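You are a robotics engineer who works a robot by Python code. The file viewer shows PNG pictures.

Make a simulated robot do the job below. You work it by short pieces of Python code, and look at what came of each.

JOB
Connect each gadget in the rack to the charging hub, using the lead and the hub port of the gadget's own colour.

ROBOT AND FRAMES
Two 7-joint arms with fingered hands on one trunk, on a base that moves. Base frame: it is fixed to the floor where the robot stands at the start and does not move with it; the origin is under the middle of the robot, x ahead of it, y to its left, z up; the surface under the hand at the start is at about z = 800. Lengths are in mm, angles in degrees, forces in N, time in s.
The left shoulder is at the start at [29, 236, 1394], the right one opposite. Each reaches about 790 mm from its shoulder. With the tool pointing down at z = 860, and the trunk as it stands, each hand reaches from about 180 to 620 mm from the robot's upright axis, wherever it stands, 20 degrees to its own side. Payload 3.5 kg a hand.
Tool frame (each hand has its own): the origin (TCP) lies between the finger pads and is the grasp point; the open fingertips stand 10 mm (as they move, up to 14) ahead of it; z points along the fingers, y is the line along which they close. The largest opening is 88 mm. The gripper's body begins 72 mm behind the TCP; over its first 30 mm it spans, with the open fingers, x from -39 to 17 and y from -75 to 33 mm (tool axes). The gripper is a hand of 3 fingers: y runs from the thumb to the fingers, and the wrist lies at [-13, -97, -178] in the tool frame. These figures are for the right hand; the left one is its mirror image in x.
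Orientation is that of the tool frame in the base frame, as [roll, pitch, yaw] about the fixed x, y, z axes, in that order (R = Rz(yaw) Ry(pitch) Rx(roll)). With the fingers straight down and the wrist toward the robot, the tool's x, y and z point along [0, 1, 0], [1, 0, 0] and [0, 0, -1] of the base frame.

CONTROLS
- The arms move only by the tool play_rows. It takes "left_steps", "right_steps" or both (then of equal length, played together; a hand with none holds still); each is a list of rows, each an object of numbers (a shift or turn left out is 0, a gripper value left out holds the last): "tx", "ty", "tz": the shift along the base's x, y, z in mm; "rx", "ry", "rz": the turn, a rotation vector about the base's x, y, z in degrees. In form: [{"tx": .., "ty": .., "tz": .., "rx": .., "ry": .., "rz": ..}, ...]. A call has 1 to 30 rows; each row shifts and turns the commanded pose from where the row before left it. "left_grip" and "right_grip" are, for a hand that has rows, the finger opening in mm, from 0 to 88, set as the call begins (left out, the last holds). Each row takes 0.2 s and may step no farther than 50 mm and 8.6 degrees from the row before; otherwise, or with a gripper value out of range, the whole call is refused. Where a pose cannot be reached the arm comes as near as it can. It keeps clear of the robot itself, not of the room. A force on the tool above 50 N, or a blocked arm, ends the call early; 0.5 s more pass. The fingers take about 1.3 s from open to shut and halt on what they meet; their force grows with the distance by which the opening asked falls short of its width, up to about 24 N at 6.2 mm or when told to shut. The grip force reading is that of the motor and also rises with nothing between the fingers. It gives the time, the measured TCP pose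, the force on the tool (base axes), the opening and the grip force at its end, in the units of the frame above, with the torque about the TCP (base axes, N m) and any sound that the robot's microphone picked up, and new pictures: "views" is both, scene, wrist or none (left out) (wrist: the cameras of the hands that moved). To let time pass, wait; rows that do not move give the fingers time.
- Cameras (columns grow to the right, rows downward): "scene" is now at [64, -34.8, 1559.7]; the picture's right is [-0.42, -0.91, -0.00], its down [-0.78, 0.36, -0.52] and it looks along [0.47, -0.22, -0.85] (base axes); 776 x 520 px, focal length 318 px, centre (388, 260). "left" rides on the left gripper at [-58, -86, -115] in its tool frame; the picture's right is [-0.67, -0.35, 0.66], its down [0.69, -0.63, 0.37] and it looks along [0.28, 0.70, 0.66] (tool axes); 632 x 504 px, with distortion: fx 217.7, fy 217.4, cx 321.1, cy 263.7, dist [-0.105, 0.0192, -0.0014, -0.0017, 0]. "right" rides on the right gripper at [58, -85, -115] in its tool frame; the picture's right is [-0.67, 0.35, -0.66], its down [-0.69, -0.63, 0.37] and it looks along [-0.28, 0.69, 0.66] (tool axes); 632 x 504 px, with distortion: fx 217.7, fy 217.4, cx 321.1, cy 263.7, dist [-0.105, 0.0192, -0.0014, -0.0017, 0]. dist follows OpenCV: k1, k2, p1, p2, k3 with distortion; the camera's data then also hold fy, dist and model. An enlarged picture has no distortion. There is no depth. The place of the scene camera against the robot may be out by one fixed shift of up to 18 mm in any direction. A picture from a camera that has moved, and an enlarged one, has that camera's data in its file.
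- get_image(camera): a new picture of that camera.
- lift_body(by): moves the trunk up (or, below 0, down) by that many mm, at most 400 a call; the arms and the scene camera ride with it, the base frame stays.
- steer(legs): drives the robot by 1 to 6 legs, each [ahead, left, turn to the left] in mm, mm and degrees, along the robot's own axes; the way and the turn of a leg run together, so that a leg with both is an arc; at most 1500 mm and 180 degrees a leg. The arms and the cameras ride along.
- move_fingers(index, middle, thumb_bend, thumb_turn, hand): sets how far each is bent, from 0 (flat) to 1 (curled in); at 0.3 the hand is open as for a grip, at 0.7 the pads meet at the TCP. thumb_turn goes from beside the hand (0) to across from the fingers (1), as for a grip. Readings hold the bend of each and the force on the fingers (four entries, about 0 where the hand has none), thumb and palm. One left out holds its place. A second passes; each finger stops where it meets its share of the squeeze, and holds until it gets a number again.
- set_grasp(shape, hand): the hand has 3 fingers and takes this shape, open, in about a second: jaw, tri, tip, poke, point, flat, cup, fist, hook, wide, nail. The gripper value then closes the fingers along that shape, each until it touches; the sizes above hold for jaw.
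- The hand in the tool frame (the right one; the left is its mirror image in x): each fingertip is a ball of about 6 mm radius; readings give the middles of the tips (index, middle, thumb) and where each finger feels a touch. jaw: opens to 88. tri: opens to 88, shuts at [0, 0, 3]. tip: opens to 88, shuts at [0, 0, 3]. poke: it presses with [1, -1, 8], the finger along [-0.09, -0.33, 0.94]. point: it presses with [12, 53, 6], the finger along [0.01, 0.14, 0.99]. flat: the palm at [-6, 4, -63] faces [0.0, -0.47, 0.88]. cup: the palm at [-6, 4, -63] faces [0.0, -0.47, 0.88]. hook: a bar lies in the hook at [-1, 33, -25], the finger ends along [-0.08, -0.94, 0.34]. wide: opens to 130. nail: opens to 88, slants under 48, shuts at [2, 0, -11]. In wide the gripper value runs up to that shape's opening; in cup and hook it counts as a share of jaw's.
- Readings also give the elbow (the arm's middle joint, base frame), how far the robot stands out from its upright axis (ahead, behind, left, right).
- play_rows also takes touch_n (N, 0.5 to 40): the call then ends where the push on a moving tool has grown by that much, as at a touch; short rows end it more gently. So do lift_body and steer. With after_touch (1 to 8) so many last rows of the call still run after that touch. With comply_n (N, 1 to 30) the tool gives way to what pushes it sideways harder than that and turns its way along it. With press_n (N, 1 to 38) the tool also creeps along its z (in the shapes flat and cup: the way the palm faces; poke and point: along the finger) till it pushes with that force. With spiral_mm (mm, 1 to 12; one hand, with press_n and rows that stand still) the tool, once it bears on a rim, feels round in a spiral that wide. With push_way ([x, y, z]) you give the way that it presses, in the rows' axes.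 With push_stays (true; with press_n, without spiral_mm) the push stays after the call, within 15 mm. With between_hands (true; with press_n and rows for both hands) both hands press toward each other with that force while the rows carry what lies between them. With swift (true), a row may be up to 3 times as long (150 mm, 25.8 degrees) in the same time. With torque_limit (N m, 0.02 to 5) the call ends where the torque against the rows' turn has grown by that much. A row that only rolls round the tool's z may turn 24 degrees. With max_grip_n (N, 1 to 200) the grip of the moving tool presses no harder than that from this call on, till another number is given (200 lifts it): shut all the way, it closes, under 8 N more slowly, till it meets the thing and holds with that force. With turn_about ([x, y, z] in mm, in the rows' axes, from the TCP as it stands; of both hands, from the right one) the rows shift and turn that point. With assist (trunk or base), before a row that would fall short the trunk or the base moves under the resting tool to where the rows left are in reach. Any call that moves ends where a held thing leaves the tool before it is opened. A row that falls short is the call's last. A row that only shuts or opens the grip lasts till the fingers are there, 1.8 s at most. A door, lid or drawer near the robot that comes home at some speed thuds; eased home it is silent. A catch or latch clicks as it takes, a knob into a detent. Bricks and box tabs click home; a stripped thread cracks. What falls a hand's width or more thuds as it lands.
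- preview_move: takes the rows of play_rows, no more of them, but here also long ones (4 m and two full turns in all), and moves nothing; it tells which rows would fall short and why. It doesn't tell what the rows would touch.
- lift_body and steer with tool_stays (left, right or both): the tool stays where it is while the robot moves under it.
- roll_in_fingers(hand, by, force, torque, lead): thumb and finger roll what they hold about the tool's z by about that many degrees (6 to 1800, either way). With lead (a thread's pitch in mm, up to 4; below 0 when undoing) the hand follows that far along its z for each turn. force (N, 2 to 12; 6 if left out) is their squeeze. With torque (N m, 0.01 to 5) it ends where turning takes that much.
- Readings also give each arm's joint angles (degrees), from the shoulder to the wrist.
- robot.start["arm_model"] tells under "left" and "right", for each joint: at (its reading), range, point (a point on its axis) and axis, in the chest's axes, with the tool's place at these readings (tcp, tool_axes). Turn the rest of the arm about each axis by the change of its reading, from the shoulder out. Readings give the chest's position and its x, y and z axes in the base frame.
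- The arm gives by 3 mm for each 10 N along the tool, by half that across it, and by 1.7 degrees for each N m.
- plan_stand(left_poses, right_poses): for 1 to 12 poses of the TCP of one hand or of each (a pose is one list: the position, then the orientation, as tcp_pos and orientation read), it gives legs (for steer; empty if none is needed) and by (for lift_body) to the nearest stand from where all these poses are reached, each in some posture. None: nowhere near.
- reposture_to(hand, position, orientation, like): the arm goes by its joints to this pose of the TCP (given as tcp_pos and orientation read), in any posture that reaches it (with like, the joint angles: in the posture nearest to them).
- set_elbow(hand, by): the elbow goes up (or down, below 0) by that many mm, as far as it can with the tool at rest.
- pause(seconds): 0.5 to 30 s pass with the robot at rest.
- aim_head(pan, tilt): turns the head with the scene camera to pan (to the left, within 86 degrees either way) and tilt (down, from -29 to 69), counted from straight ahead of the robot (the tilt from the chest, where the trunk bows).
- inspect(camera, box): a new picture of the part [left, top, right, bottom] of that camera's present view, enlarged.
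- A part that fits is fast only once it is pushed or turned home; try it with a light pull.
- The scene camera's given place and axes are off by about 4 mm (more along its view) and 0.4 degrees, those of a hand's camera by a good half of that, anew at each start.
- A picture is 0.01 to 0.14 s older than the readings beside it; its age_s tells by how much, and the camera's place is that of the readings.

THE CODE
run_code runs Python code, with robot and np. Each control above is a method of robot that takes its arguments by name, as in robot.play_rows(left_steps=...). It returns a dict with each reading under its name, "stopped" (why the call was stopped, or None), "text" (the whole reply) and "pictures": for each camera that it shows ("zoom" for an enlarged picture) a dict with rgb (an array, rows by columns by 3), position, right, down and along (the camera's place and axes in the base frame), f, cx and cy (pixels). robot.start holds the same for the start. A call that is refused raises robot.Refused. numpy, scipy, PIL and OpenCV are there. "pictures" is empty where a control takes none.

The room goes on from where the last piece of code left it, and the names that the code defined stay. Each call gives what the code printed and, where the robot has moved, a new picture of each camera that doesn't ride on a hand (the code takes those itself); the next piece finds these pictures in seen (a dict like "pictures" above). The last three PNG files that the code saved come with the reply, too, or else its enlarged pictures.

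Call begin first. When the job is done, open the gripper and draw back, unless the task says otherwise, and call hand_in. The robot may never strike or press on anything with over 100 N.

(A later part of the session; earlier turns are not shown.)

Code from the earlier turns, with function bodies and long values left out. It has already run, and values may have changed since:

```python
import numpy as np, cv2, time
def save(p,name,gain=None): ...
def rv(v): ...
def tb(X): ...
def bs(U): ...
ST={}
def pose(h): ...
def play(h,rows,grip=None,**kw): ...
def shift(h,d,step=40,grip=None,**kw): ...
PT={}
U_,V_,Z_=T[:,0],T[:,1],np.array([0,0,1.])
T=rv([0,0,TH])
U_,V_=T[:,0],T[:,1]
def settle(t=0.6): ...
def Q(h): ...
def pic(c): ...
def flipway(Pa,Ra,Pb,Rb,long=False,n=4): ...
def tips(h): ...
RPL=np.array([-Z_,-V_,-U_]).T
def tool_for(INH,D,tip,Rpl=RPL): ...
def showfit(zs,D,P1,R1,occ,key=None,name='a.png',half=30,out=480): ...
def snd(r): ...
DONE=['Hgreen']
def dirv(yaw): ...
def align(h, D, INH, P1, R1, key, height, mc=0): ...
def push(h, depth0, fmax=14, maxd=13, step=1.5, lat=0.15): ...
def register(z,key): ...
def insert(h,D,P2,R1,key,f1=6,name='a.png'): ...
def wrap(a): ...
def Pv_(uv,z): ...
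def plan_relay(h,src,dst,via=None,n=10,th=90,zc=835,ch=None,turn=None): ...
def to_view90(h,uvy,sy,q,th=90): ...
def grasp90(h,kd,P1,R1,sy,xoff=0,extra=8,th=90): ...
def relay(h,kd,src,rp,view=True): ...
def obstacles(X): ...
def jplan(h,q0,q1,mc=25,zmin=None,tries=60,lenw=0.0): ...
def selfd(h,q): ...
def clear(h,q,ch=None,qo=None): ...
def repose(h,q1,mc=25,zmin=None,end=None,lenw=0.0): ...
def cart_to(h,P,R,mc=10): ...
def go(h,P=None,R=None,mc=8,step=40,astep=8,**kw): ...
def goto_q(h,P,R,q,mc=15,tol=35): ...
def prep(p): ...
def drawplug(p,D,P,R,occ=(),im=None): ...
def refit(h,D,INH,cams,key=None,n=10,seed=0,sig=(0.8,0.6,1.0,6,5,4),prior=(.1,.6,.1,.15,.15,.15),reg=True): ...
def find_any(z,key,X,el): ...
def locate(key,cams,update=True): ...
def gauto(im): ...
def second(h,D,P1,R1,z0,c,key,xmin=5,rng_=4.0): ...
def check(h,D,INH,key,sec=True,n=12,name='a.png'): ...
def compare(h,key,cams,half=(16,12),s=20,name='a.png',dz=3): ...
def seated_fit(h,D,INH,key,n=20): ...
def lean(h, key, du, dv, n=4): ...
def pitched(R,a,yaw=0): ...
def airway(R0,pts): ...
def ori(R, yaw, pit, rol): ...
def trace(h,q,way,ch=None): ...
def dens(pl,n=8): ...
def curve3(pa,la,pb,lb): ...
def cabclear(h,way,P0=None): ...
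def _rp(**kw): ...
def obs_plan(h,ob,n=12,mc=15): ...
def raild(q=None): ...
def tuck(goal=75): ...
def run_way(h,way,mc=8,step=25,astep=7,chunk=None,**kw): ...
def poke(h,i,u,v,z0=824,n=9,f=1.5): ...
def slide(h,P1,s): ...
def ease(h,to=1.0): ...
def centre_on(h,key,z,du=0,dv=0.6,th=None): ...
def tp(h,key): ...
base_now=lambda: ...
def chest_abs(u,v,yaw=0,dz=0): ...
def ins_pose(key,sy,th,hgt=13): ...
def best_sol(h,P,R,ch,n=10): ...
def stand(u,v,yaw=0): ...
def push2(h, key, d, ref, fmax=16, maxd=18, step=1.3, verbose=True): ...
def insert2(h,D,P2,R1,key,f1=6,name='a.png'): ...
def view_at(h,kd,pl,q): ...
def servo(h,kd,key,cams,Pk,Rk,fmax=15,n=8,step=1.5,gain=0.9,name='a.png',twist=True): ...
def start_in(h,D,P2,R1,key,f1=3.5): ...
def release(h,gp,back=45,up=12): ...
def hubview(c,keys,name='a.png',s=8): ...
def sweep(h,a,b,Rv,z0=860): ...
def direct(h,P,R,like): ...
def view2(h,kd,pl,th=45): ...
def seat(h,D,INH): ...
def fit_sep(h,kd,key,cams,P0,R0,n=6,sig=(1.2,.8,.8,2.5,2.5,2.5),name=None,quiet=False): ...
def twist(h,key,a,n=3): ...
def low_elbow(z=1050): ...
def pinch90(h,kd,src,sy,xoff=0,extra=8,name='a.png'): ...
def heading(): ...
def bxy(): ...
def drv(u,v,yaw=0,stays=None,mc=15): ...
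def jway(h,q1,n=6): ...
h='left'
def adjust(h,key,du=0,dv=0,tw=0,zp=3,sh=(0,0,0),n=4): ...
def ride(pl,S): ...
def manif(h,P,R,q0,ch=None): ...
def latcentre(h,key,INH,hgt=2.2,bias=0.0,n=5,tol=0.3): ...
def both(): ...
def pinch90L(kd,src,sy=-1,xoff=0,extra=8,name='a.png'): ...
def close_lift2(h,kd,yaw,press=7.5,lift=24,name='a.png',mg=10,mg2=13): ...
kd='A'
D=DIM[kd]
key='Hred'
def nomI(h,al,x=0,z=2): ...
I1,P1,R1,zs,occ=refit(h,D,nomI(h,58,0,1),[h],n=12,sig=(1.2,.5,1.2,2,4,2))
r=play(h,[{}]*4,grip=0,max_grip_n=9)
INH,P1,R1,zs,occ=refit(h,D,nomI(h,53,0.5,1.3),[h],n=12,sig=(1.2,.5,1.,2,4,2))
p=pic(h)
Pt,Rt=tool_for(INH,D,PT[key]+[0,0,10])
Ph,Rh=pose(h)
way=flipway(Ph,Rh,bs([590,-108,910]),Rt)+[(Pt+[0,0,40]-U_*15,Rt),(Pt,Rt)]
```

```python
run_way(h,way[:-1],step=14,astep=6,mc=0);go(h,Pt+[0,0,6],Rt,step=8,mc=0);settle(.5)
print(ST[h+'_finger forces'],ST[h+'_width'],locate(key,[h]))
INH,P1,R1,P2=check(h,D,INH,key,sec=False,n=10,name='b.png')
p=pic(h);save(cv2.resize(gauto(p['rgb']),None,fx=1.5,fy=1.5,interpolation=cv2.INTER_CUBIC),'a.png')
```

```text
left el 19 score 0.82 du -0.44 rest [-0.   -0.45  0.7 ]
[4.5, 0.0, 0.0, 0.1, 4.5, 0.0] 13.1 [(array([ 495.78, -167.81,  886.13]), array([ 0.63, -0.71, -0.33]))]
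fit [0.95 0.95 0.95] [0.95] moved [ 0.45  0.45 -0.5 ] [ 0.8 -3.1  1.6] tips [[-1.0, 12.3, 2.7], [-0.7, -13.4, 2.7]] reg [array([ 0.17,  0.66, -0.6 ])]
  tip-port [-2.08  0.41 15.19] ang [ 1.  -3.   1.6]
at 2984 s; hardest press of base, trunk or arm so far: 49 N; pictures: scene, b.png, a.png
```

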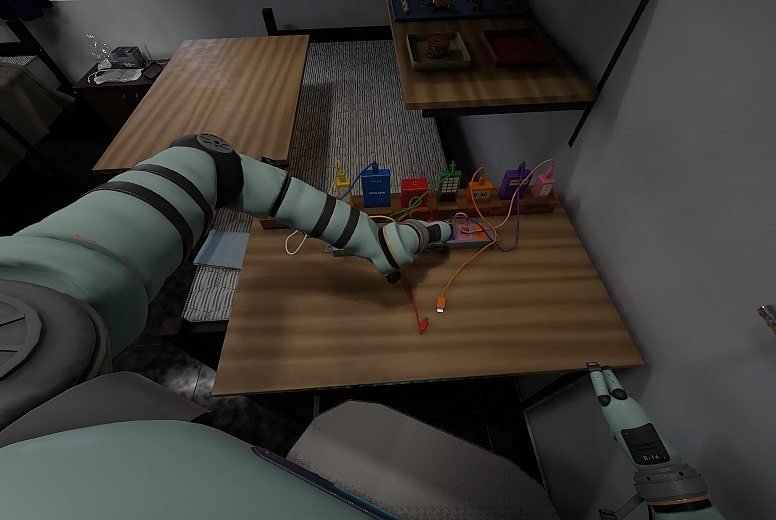

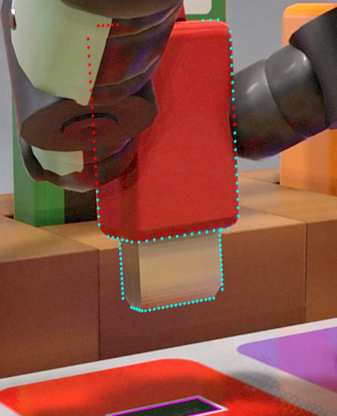

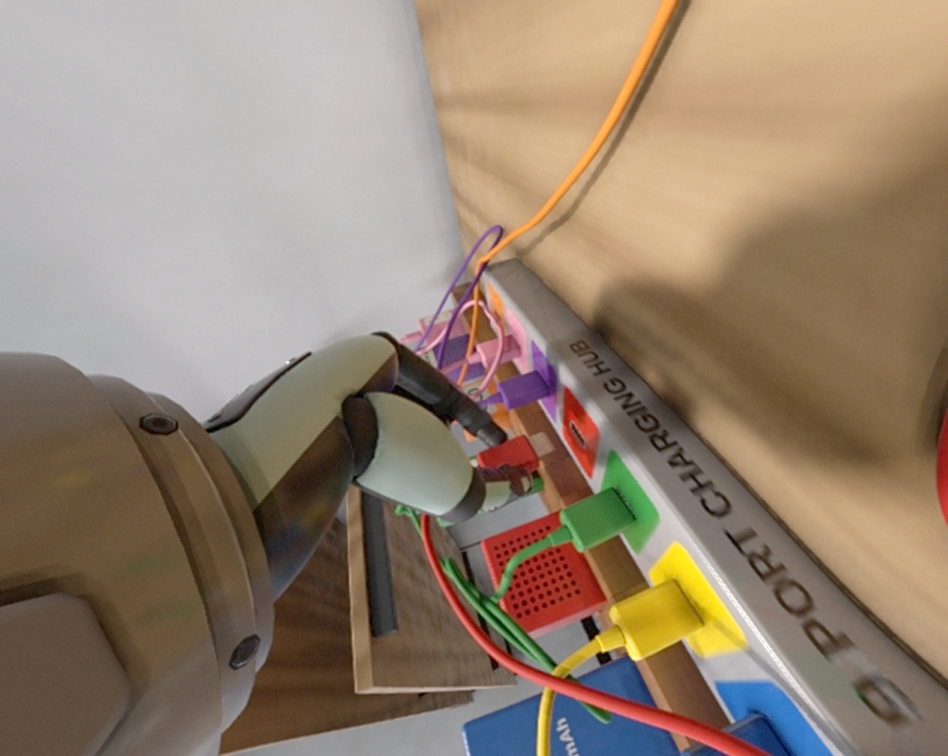

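```python
align(h,D,INH,P1,R1,key,4.5)
INH,P1,R1,P2=check(h,D,INH,key,sec=False,n=8,name='b.png')
align(h,D,INH,P1,R1,key,2.2)
INH,hg=latcentre(h,key,INH,2.0,n=3);compare(h,key,[h],half=(20,15),s=16);print(ST[h+'_finger forces'],ST[h+'_width'])
```

```text
fit [0.95 0.95 0.95] [0.95] moved [ 0.06  0.15 -0.29] [ 1.9 -0.3 -0.3] tips [[-1.1, 12.2, 2.6], [-0.6, -13.4, 3.4]] reg [array([-0.11,  0.  , -0.39])]
  tip-port [ 0.7  -0.    4.16] ang [ 1.8 -0.  -0.1]
fit [0.97 0.96 0.94] [0.97] moved [ 0.04 -0.01  0.11] [-1.1  0.2  0.2] tips [[-1.1, 12.2, 2.7], [-0.7, -13.5, 3.1]] reg [array([ 0.46,  1.03, -0.43])]
  tip-port [-0.07  0.11  2.23] ang [-0.9 -0.1  0.1]
   lat -0.06 height 2.23
left right is [-0.48 -0.88  0.  ] view [ 0.86 -0.47 -0.21]
[4.5, 0.0, 0.1, 0.1, 4.5, 0.0] 13.1
at 2987 s; hardest press of base, trunk or arm so far: 49 N; pictures: scene, b.png, a.png
```

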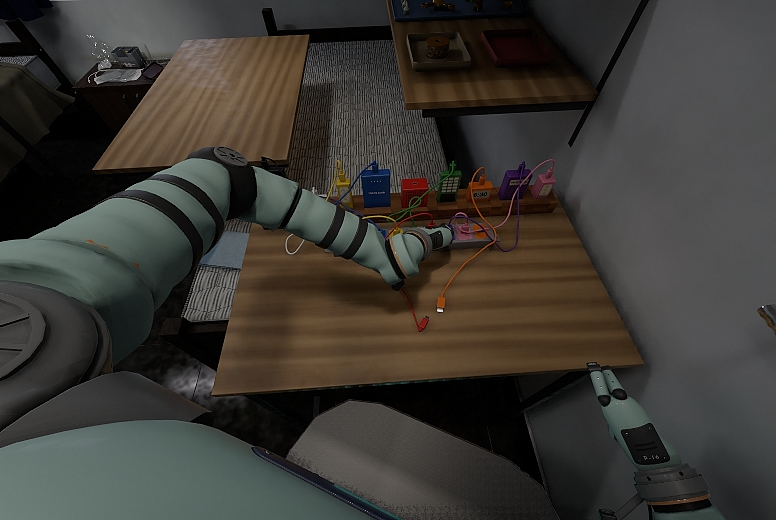

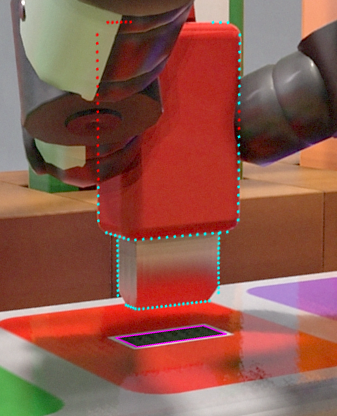

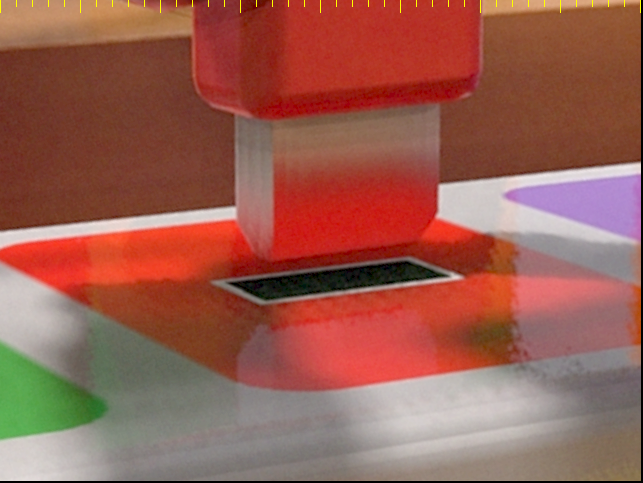

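```python
play(h,[{}],max_grip_n=7)
d,sn=push(h,2.2,fmax=1.4,step=.7,maxd=1.5,lat=0)
compare(h,key,[h],half=(20,15),s=16);print(tp(h,key))
```

```text
1.5:[-0.4, 0.6, 0.6] 0.8:[-0.3, -0.1, -0.1] 0.1:[0.1, 0.1, -0.3] -0.6:[-0.1, 0.1, -0.1] -1.3:[-0.2, 1.0, 0.2] -2.0:[-0.2, 0.5, 0.2] [] w 11.6 3.2
left right is [-0.48 -0.88  0.  ] view [ 0.86 -0.47 -0.19]
[[-1.5, -14.3, 21.7], [-2.2, 10.7, 22.2]]
at 2993 s; hardest press of base, trunk or arm so far: 49 N; pictures: scene, a.png
```

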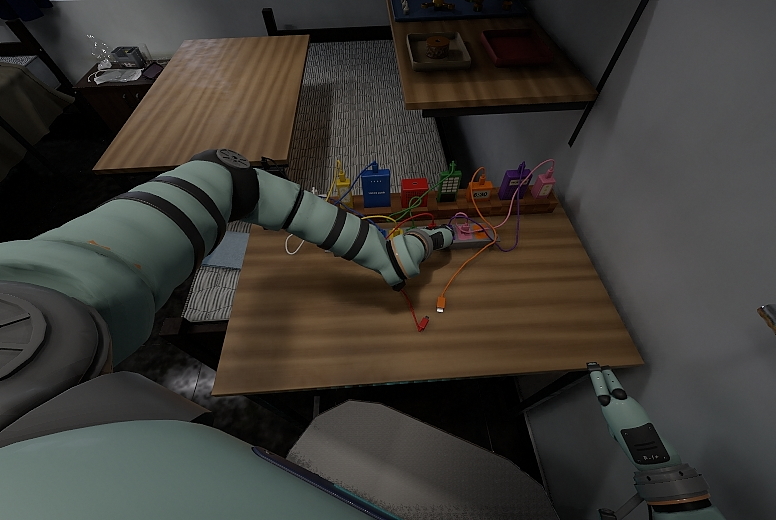

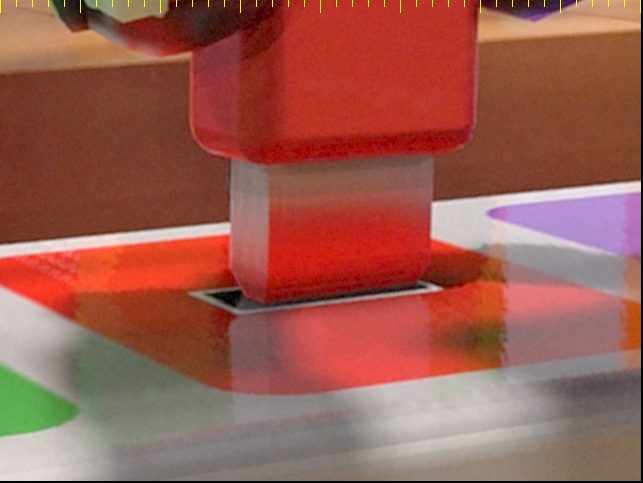

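```python
I1,P1,R1,zs,occ=refit(h,D,INH,[h],key,n=6,sig=(.8,.4,.8,2,2,2))
play(h,[dict(tx=bs([0.1,0.45,0])[0],ty=bs([0.1,0.45,0])[1])]*2+[{}]*2)
d,sn=push(h,-0.3,fmax=1.8,step=.7,maxd=2.3,lat=0.2)
compare(h,key,[h],half=(20,15),s=16);print(tp(h,key))
```

```text
fit [0.97 0.97 0.97] [0.97] moved [-0.8  -0.44  0.37] [ 0.1  0.9 -0.8] tips [[-0.3, 11.5, 1.4], [-0.5, -13.4, 1.8]] reg [array([-0.02, -0.16,  0.26])]
  tip-port [-0.52 -0.52  0.02] ang [-0.9  0.8 -0.7]
-1.0:[-0.4, -0.2, 0.8] -1.7:[-0.1, 0.1, 1.5] -2.4:[-0.3, -0.4, 0.8] [] w 11.6 3.3
left right is [-0.49 -0.87  0.  ] view [ 0.86 -0.48 -0.18]
[[-2.2, -10.4, 19.5], [-2.9, 14.5, 20.0]]
at 2996 s; hardest press of base, trunk or arm so far: 49 N; pictures: scene, a.png
```

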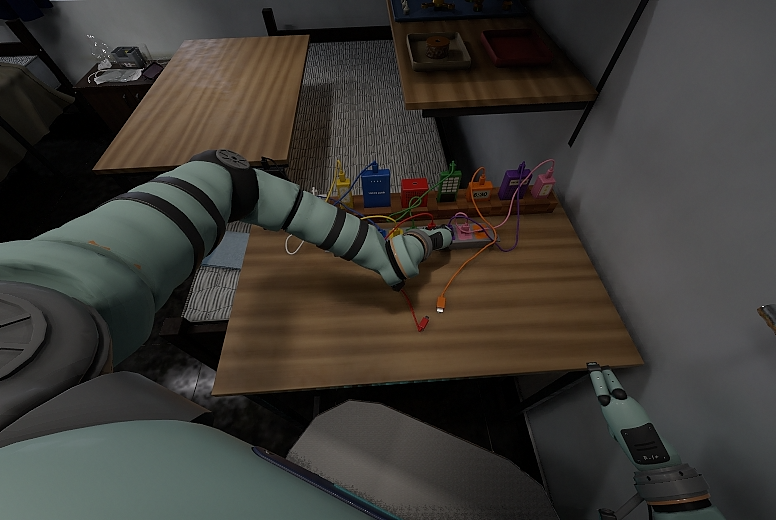

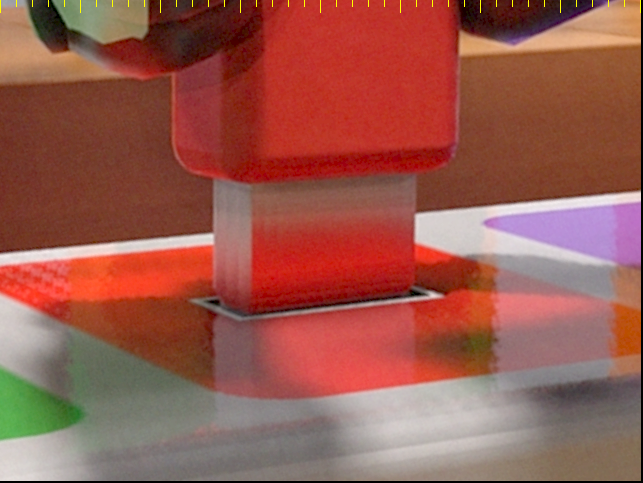

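```python
d,sn=push(h,-1.2,fmax=3.6,step=.8,maxd=4.3,lat=0.15)
compare(h,key,[h],half=(20,15),s=16,dz=7);print(tp(h,key))
```

```text
-2.0:[-0.4, -0.3, 2.4] -2.8:[-0.5, 0.1, 4.1] [] w 11.2 7.3
left right is [-0.49 -0.87  0.  ] view [ 0.86 -0.48 -0.15]
[[-1.6, -13.0, 19.6], [-4.1, 11.4, 18.7]]
at 2999 s; hardest press of base, trunk or arm so far: 49 N; pictures: scene, a.png
```

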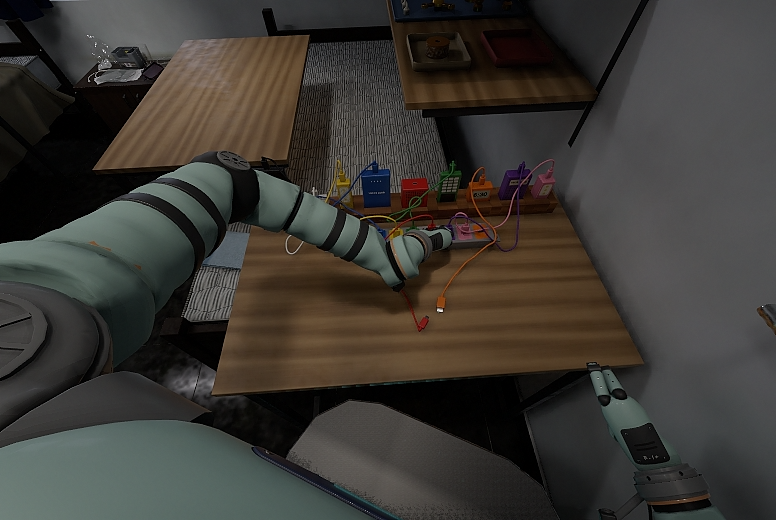

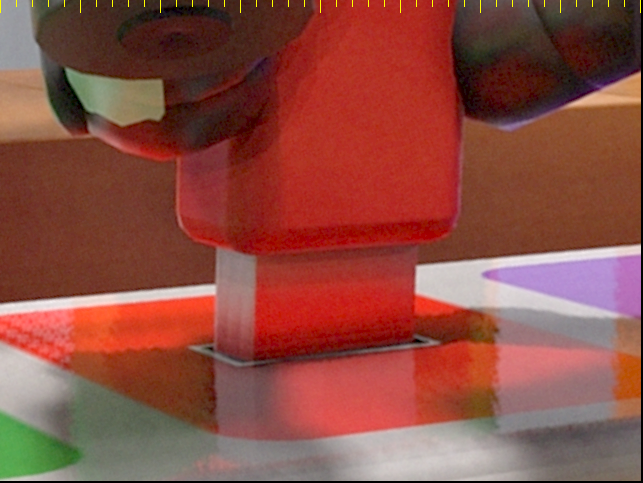

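```python
play(h,[{}]*2,max_grip_n=11)
Pk=PT[key]+[0,0,D['L']/2+D['l']-2.5]
Pk,Rk,sn=servo(h,kd,key,[h],Pk,RPL,fmax=6.5,n=3,step=1.1,gain=0.5,twist=False,name='b.png')
compare(h,key,[h],half=(20,15),s=16,dz=7);print(tp(h,key),ST[h+'_finger forces'],ST[h+'_width'])
```

```text
in port: scores [0.93] seen [1.3] lean u -2.3 v -0.2 twist -2.3 depth -2.0
    F [-0.4 -0.7  4.1] tips [[-2.7, -12.4, 19.4], [-4.2, 11.5, 19.8]] []
in port: scores [0.95] seen [0.7] lean u -1.7 v 0.1 twist -1.6 depth -3.2
    F [-0.5 -0.9  6. ] tips [[-3.1, -12.2, 19.2], [-4.5, 11.7, 19.6]] []
in port: scores [0.92] seen [2.8] lean u -2.1 v -2.1 twist -1.2 depth -3.3
    F [-0.7 -1.2  6. ] tips [[-2.8, -11.8, 17.0], [-2.8, 12.2, 18.0]] []
in port: scores [0.96] seen [2.7] lean u -2.8 v -1.5 twist 0.6 depth -2.9
left right is [-0.48 -0.88  0.  ] view [ 0.87 -0.47 -0.17]
[[-2.8, -11.8, 17.0], [-2.8, 12.2, 18.0]] [11.7, 0.0, 0.1, 0.0, 10.3, 0.0] 11.5
at 3003 s; hardest press of base, trunk or arm so far: 49 N; pictures: scene, b.png, a.png
```

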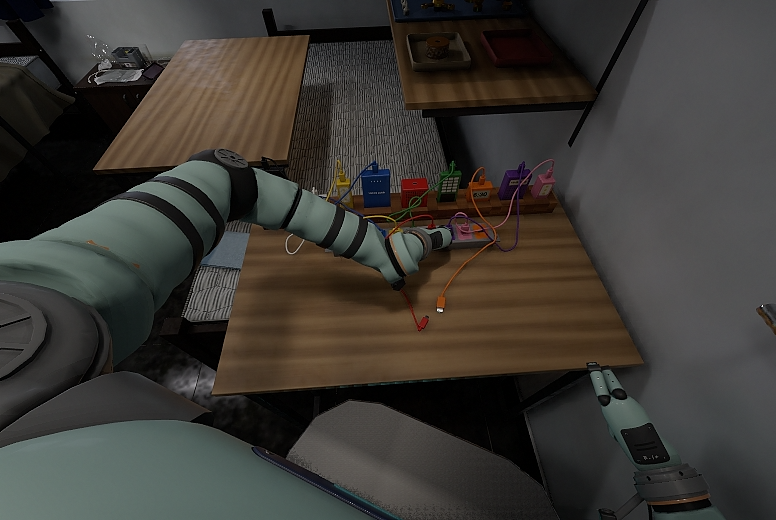

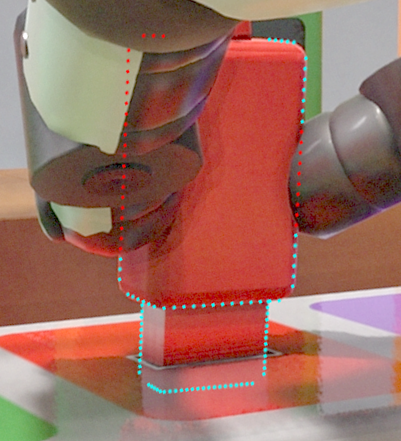

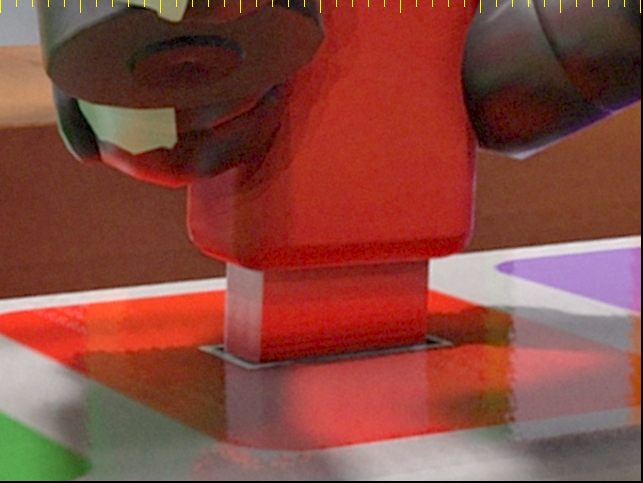

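```python
adjust(h,key,du=1.2,dv=1.8,zp=0,sh=(0.2,0,-0.3));compare(h,key,[h],half=(20,15),s=16,dz=7,name='b.png')
play(h,[{}]*2,max_grip_n=14)
d,sn=push(h,-3.4,fmax=8,step=1.0,maxd=6.3,lat=0.12)
compare(h,key,[h],half=(20,15),s=16,dz=7);both();print(tp(h,key))
```

```text
F [-0.21 -0.68  6.94] [] [[-1.7, -11.6, 18.0], [-3.2, 11.8, 16.6]]
left right is [-0.5  -0.87  0.  ] view [ 0.86 -0.49 -0.17]
-4.4:[-0.7, -1.1, 7.9] -5.4:[-0.9, -1.0, 8.7] [] w 11.7 14.6
left right is [-0.49 -0.87  0.  ] view [ 0.86 -0.49 -0.16]
[[-3.0, -11.2, 16.1], [-5.1, 12.3, 16.3]]
at 3006 s; hardest press of base, trunk or arm so far: 49 N; pictures: scene, a.png
```

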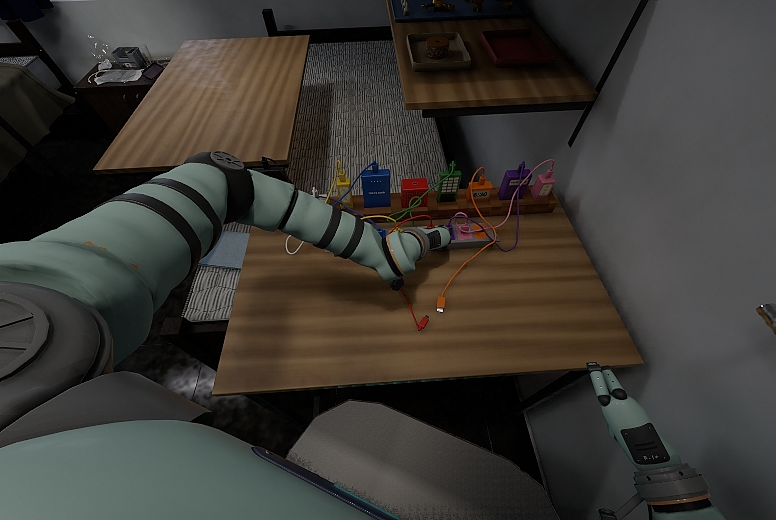

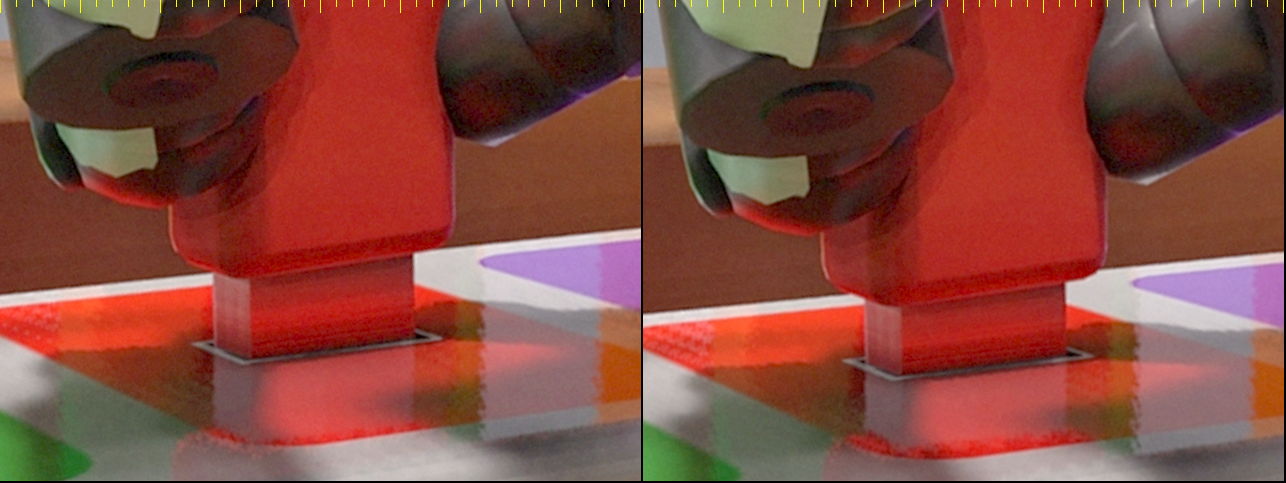

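```python
play(h,[{}]*2,max_grip_n=19)
d,sn=push(h,-5.4,fmax=11.5,step=1.0,maxd=9.3,lat=0.12)
compare(h,key,[h],half=(20,15),s=16,dz=7);print(tp(h,key))
```

```text
-6.4:[-1.0, -0.2, 8.4] -7.4:[-0.5, -0.7, 10.3] -8.4:[-0.5, -0.3, 11.5] [] w 11.0 19.8
left right is [-0.49 -0.87  0.  ] view [ 0.86 -0.49 -0.15]
[[-2.3, -11.6, 15.7], [-3.0, 11.7, 15.2]]
at 3010 s; hardest press of base, trunk or arm so far: 49 N; pictures: scene, a.png
```

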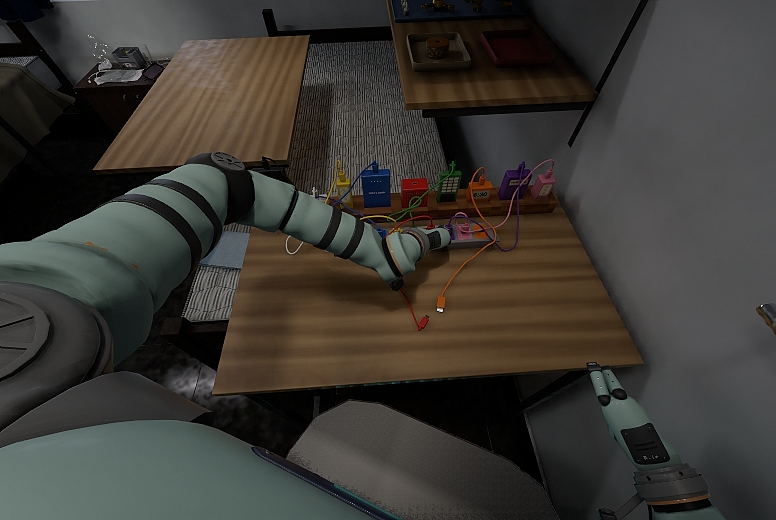

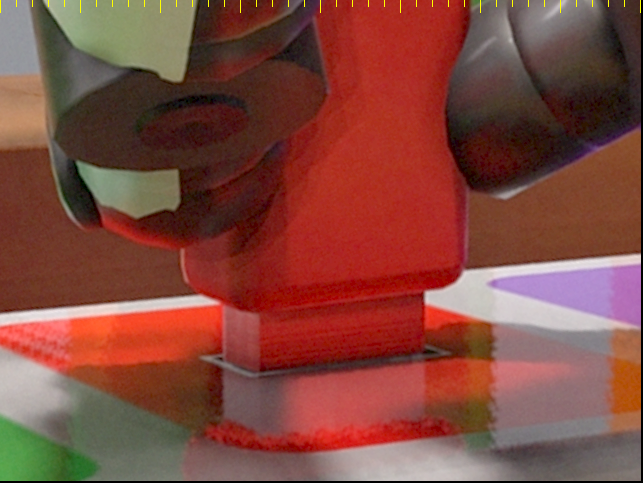

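```python
Pk=PT[key]+[0,0,D['L']/2+D['l']-5.1]
Pk,Rk,sn=servo(h,kd,key,[h],Pk,RPL,fmax=13.5,n=4,step=1.0,gain=0.5,twist=False,name='b.png')
compare(h,key,[h],half=(20,15),s=16,dz=7);print(tp(h,key),ST[h+'_finger forces'],ST[h+'_width'])
```

```text
in port: scores [0.91] seen [0.5] lean u -3.4 v 1.3 twist 0.3 depth -5.2
    F [-0.6 -0.   9.2] tips [[-0.8, -11.0, 12.4], [-2.7, 12.8, 11.4]] ['heard: snap']
in port: scores [0.97] seen [0.1] lean u -2.6 v 1.3 twist -2.7 depth -7.5
left right is [-0.49 -0.87  0.  ] view [ 0.86 -0.48 -0.17]
[[-0.8, -11.0, 12.4], [-2.7, 12.8, 11.4]] [19.5, 0.1, 0.1, 0.0, 19.0, 0.0] 11.0
at 3011 s; hardest press of base, trunk or arm so far: 49 N; pictures: scene, b.png, a.png
```

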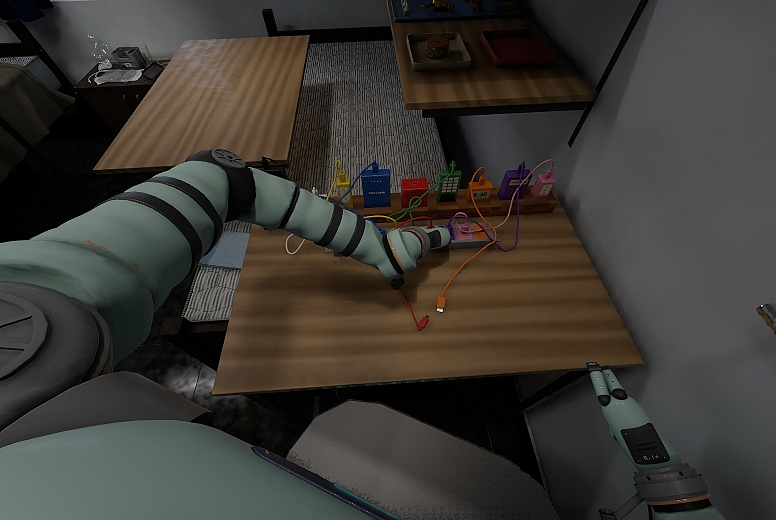

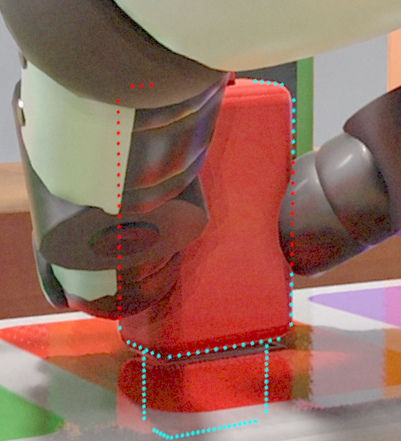

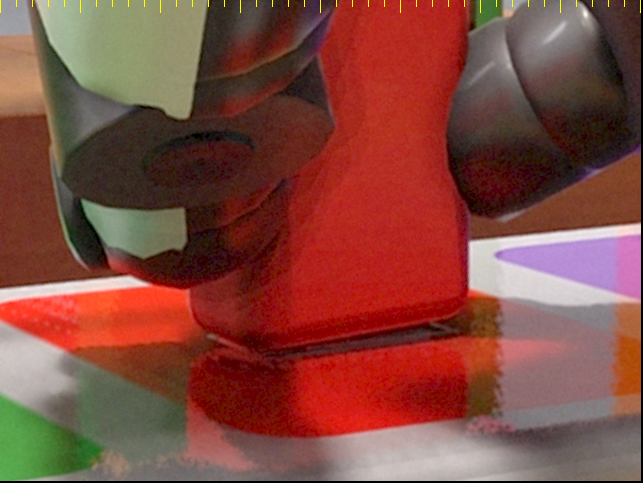

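```python
for i in range(3):
    r=play(h,[dict(tz=-0.45)]*2+[{}]*2);F=tb(r[h+'_mean force']);print(F.round(1),snd(r))
    if F[2]>11.5: break
compare(h,key,[h],half=(20,15),s=16,dz=7);print(tp(h,key))
```

```text
[-0.1 -0.4 10.1] []
[ 0.1 -0.5 11. ] []
[ 0.2  0.1 10.9] []
left right is [-0.49 -0.87  0.  ] view [ 0.86 -0.49 -0.15]
[[-1.9, -10.8, 11.0], [-3.6, 11.4, 11.1]]
at 3014 s; hardest press of base, trunk or arm so far: 49 N; pictures: scene, a.png
```

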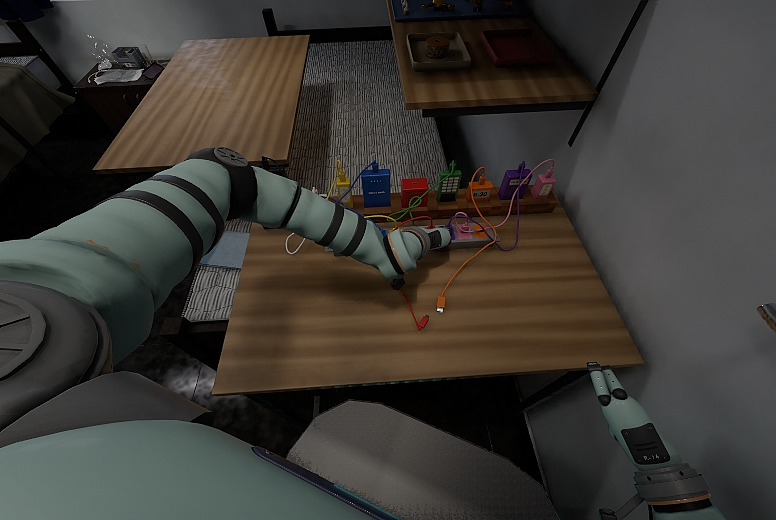

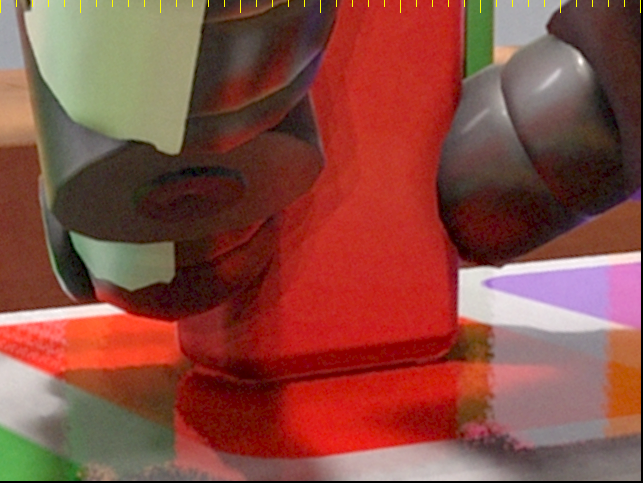

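```python
ease(h,4.5);play(h,[{}]*3,grip=20.5);print('open F',tb(ST[h+'_mean force']),ST[h+'_finger forces'])
Ph,Rh=pose(h);shift(h,[0,0,3],step=2);r=shift(h,-Rh[:,2]*45,step=8,touch_n=4);settle(.5);print(snd(r),r['stopped'])
DONE.append(key);hubview(h,['Hyellow','Hgreen','Hred','Hpurple'],name='b.png',s=9)
p=pic(h);save(cv2.resize(gauto(p['rgb']),None,fx=1.5,fy=1.5,interpolation=cv2.INTER_CUBIC),'a.png')
```

```text
eased 4.73
open F [-0.18 -0.56  0.83] [0.1, 0.0, 0.0, 0.0, 0.0, 0.1]
[] None
at 3023 s; hardest press of base, trunk or arm so far: 49 N; pictures: scene, b.png, a.png
```

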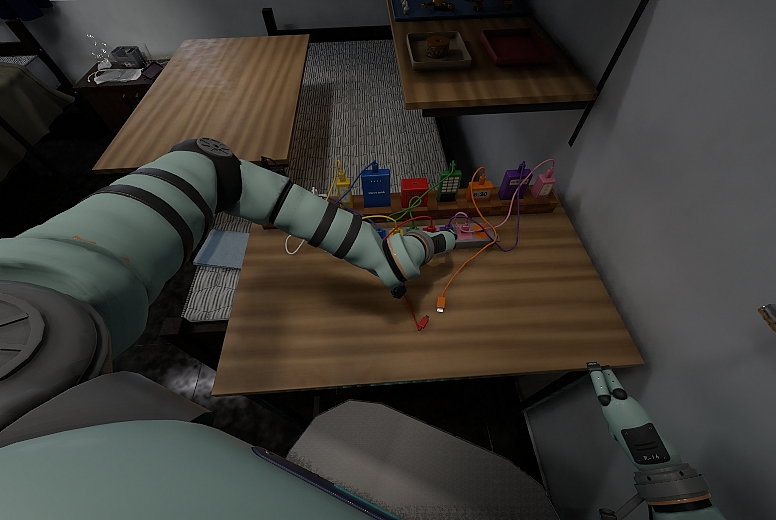

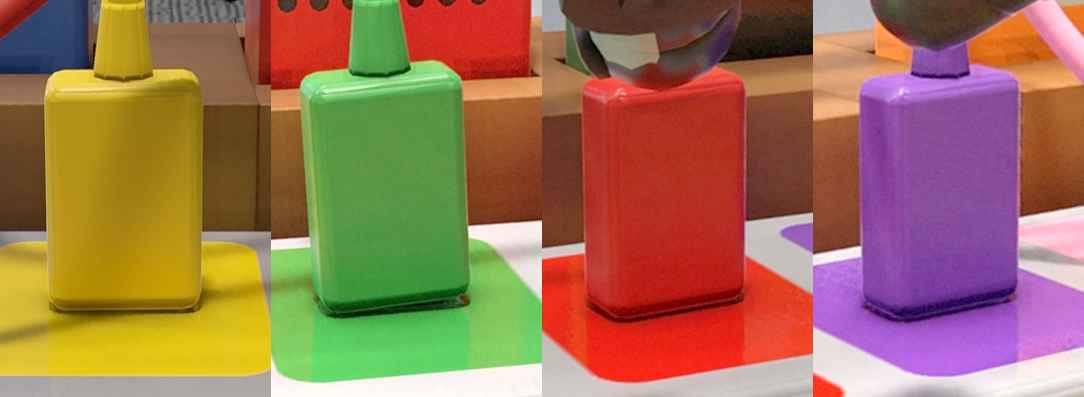

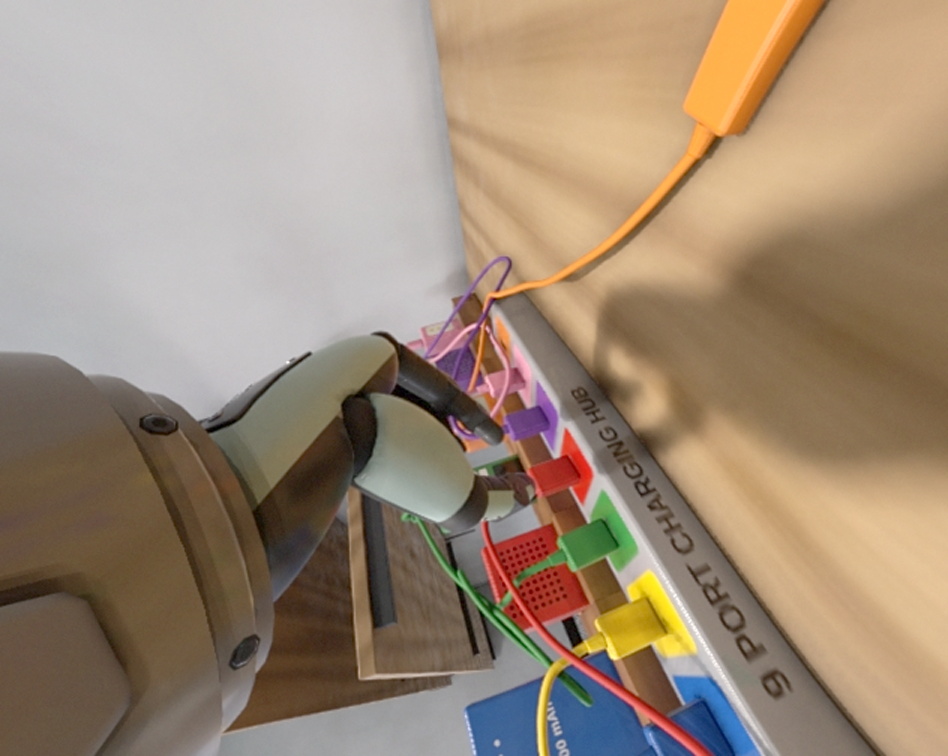

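```python
key='Hgreen';play(h,[{}]*2,grip=23);shift(h,bs([0,40,2]),step=8,touch_n=3)
Ph,Rh=pose(h);m=tips(h)[[0,2]].mean(0);tg=PT[key]+bs([-0.8,1.0,15]);print(tb(tg-m))
r=shift(h,tg-m-Rh[:,2]*14,step=8,touch_n=3);settle(.5);print(r['stopped'],tp(h,key));compare(h,key,[h],half=(30,22),s=10.5,dz=15)
```

```text
[ 36.38  -1.12 -27.68]
None [[-9.4, -17.0, 22.8], [-13.6, 18.3, 21.5]]
left right is [-0.47 -0.88  0.  ] view [ 0.87 -0.46 -0.19]
at 3028 s; hardest press of base, trunk or arm so far: 49 N; pictures: scene, a.png
```

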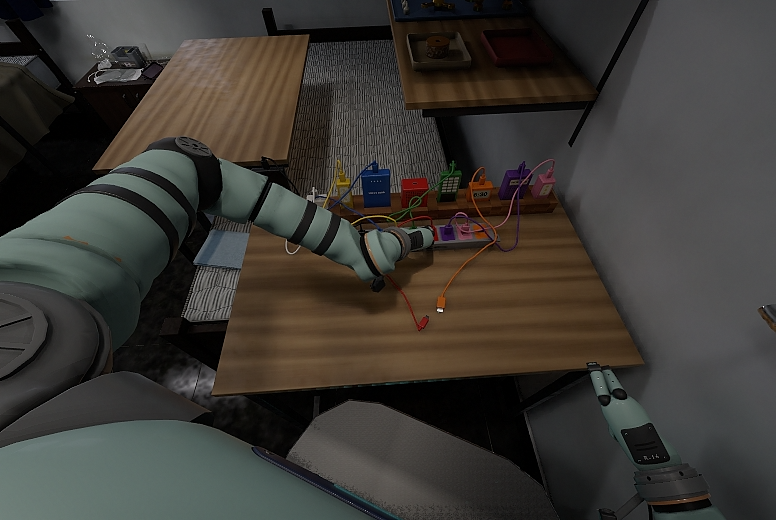

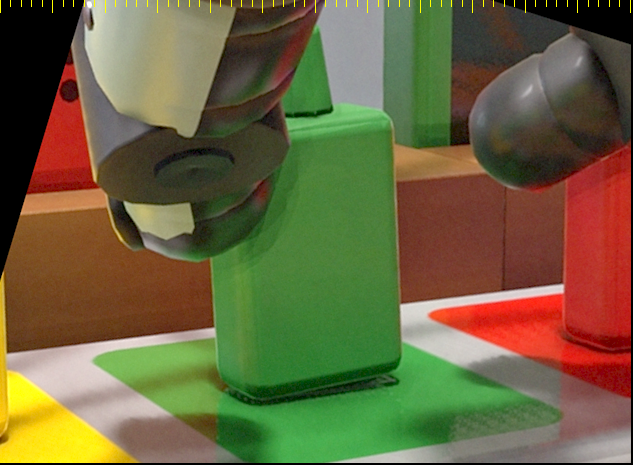

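```python
play(h,[{}]*3,grip=20);m=tips(h)[[0,2]].mean(0);tg=PT[key]+bs([-0.8,1.0,16]);r=shift(h,tg-m,step=3,touch_n=2);print(r['stopped'],tp(h,key),ST[h+'_finger forces'])
compare(h,key,[h],half=(20,15),s=16,dz=9,name='b.png')
r=play(h,[{}]*5,grip=0,max_grip_n=8);print(tp(h,key),r[h+'_finger forces'],tb(r[h+'_mean force']),snd(r))
compare(h,key,[h],half=(20,15),s=16,dz=9);both()
```

```text
None [[0.9, -16.7, 16.5], [-2.6, 15.5, 14.8]] [0.0, 0.0, 0.1, 0.0, 0.1, 0.1]
left right is [-0.49 -0.87  0.  ] view [ 0.86 -0.48 -0.19]
[[0.4, -11.9, 16.4], [-2.4, 13.2, 15.7]] [8.0, 0.0, 0.0, 0.0, 6.9, 0.1] [ 0.16 -0.73 -0.05] []
left right is [-0.49 -0.87  0.  ] view [ 0.86 -0.48 -0.2 ]
at 3032 s; hardest press of base, trunk or arm so far: 49 N; pictures: scene, a.png
```

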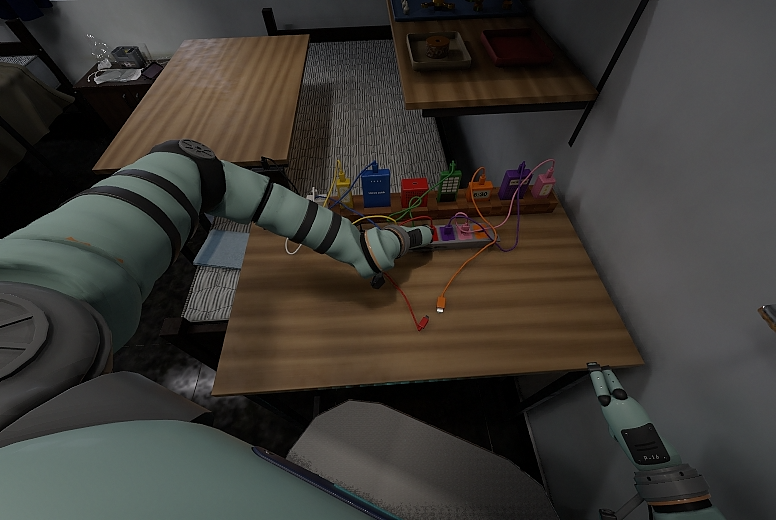

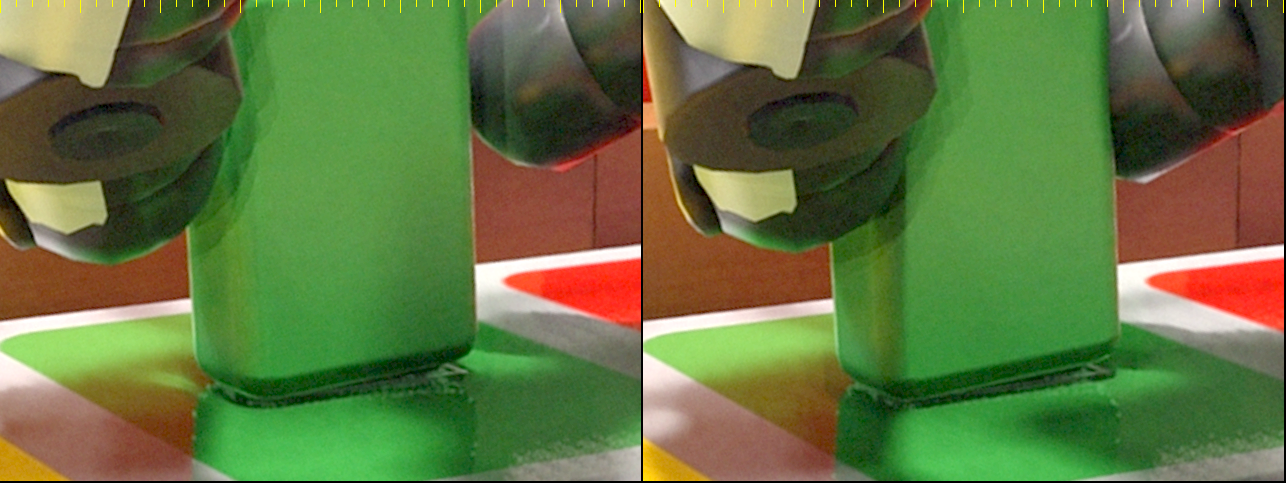

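```python
play(h,[{}]*2,max_grip_n=18)
adjust(h,key,du=0,dv=-2.2,zp=0,sh=(0,0,-2.2),n=5)
for i in range(3):
    r=play(h,[dict(tz=-0.45)]*2+[{}]*2);F=tb(r[h+'_mean force']);print(F.round(1),snd(r))
    if F[2]>9.5: break
compare(h,key,[h],half=(20,15),s=16,dz=9);print(tp(h,key))
```

```text
F [ 0.29 -0.86  1.89] [] [[0.3, -12.3, 15.6], [-2.3, 11.2, 16.3]]
[ 0.3 -1.5  4.1] []
[ 0.4 -0.9  6.4] []
[-0.  -1.1  8.1] []
left right is [-0.49 -0.87  0.  ] view [ 0.86 -0.48 -0.19]
[[-0.5, -11.0, 15.1], [-3.0, 11.2, 16.3]]
at 3037 s; hardest press of base, trunk or arm so far: 49 N; pictures: scene, a.png
```

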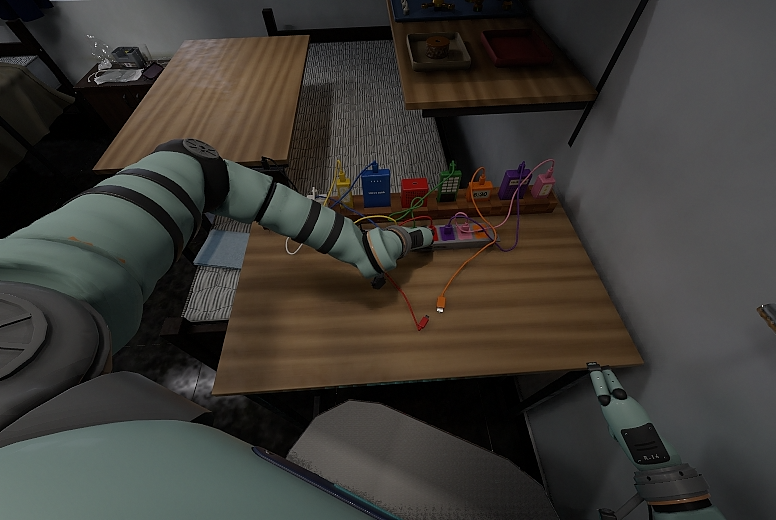

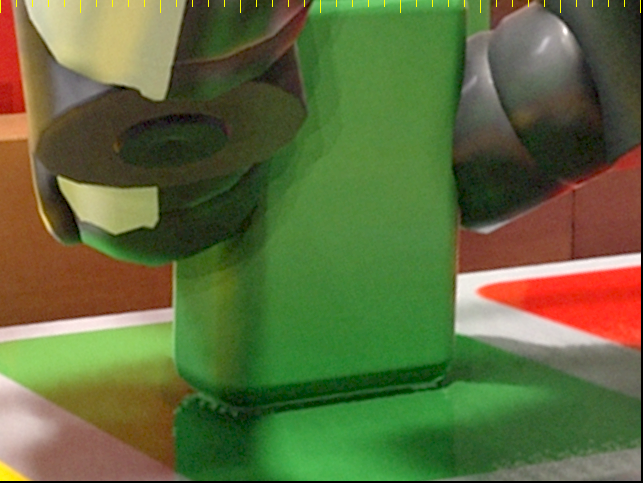

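```python
adjust(h,key,du=0,dv=0.7,zp=0,sh=(0,0,-0.8),n=3)
for i in range(3):
    r=play(h,[dict(tz=-0.45)]*2+[{}]*2);F=tb(r[h+'_mean force']);print(F.round(1),snd(r))
    if F[2]>11: break
ease(h,4.5);play(h,[{}]*3,grip=20.5);print('open F',tb(ST[h+'_mean force']),ST[h+'_finger forces'])
Ph,Rh=pose(h);shift(h,[0,0,3],step=2);r=shift(h,-Rh[:,2]*48,step=8,touch_n=4);settle(.5);print(snd(r),r['stopped'])
hubview(h,['Hblack','Hblue','Hyellow','Hgreen','Hred'],name='b.png',s=8)
p=pic(h);save(cv2.resize(gauto(p['rgb']),None,fx=1.5,fy=1.5,interpolation=cv2.INTER_CUBIC),'a.png')
```

```text
F [ 0.19 -0.38  9.47] [] [[-0.5, -10.9, 14.9], [-2.1, 12.8, 15.7]]
[ 0.2 -0.3 11.6] []
eased 4.19
open F [-0.02 -0.65  0.39] [0.0, 0.0, 0.0, 0.0, 0.0, 0.1]
[] None
at 3048 s; hardest press of base, trunk or arm so far: 49 N; pictures: scene, b.png, a.png
```

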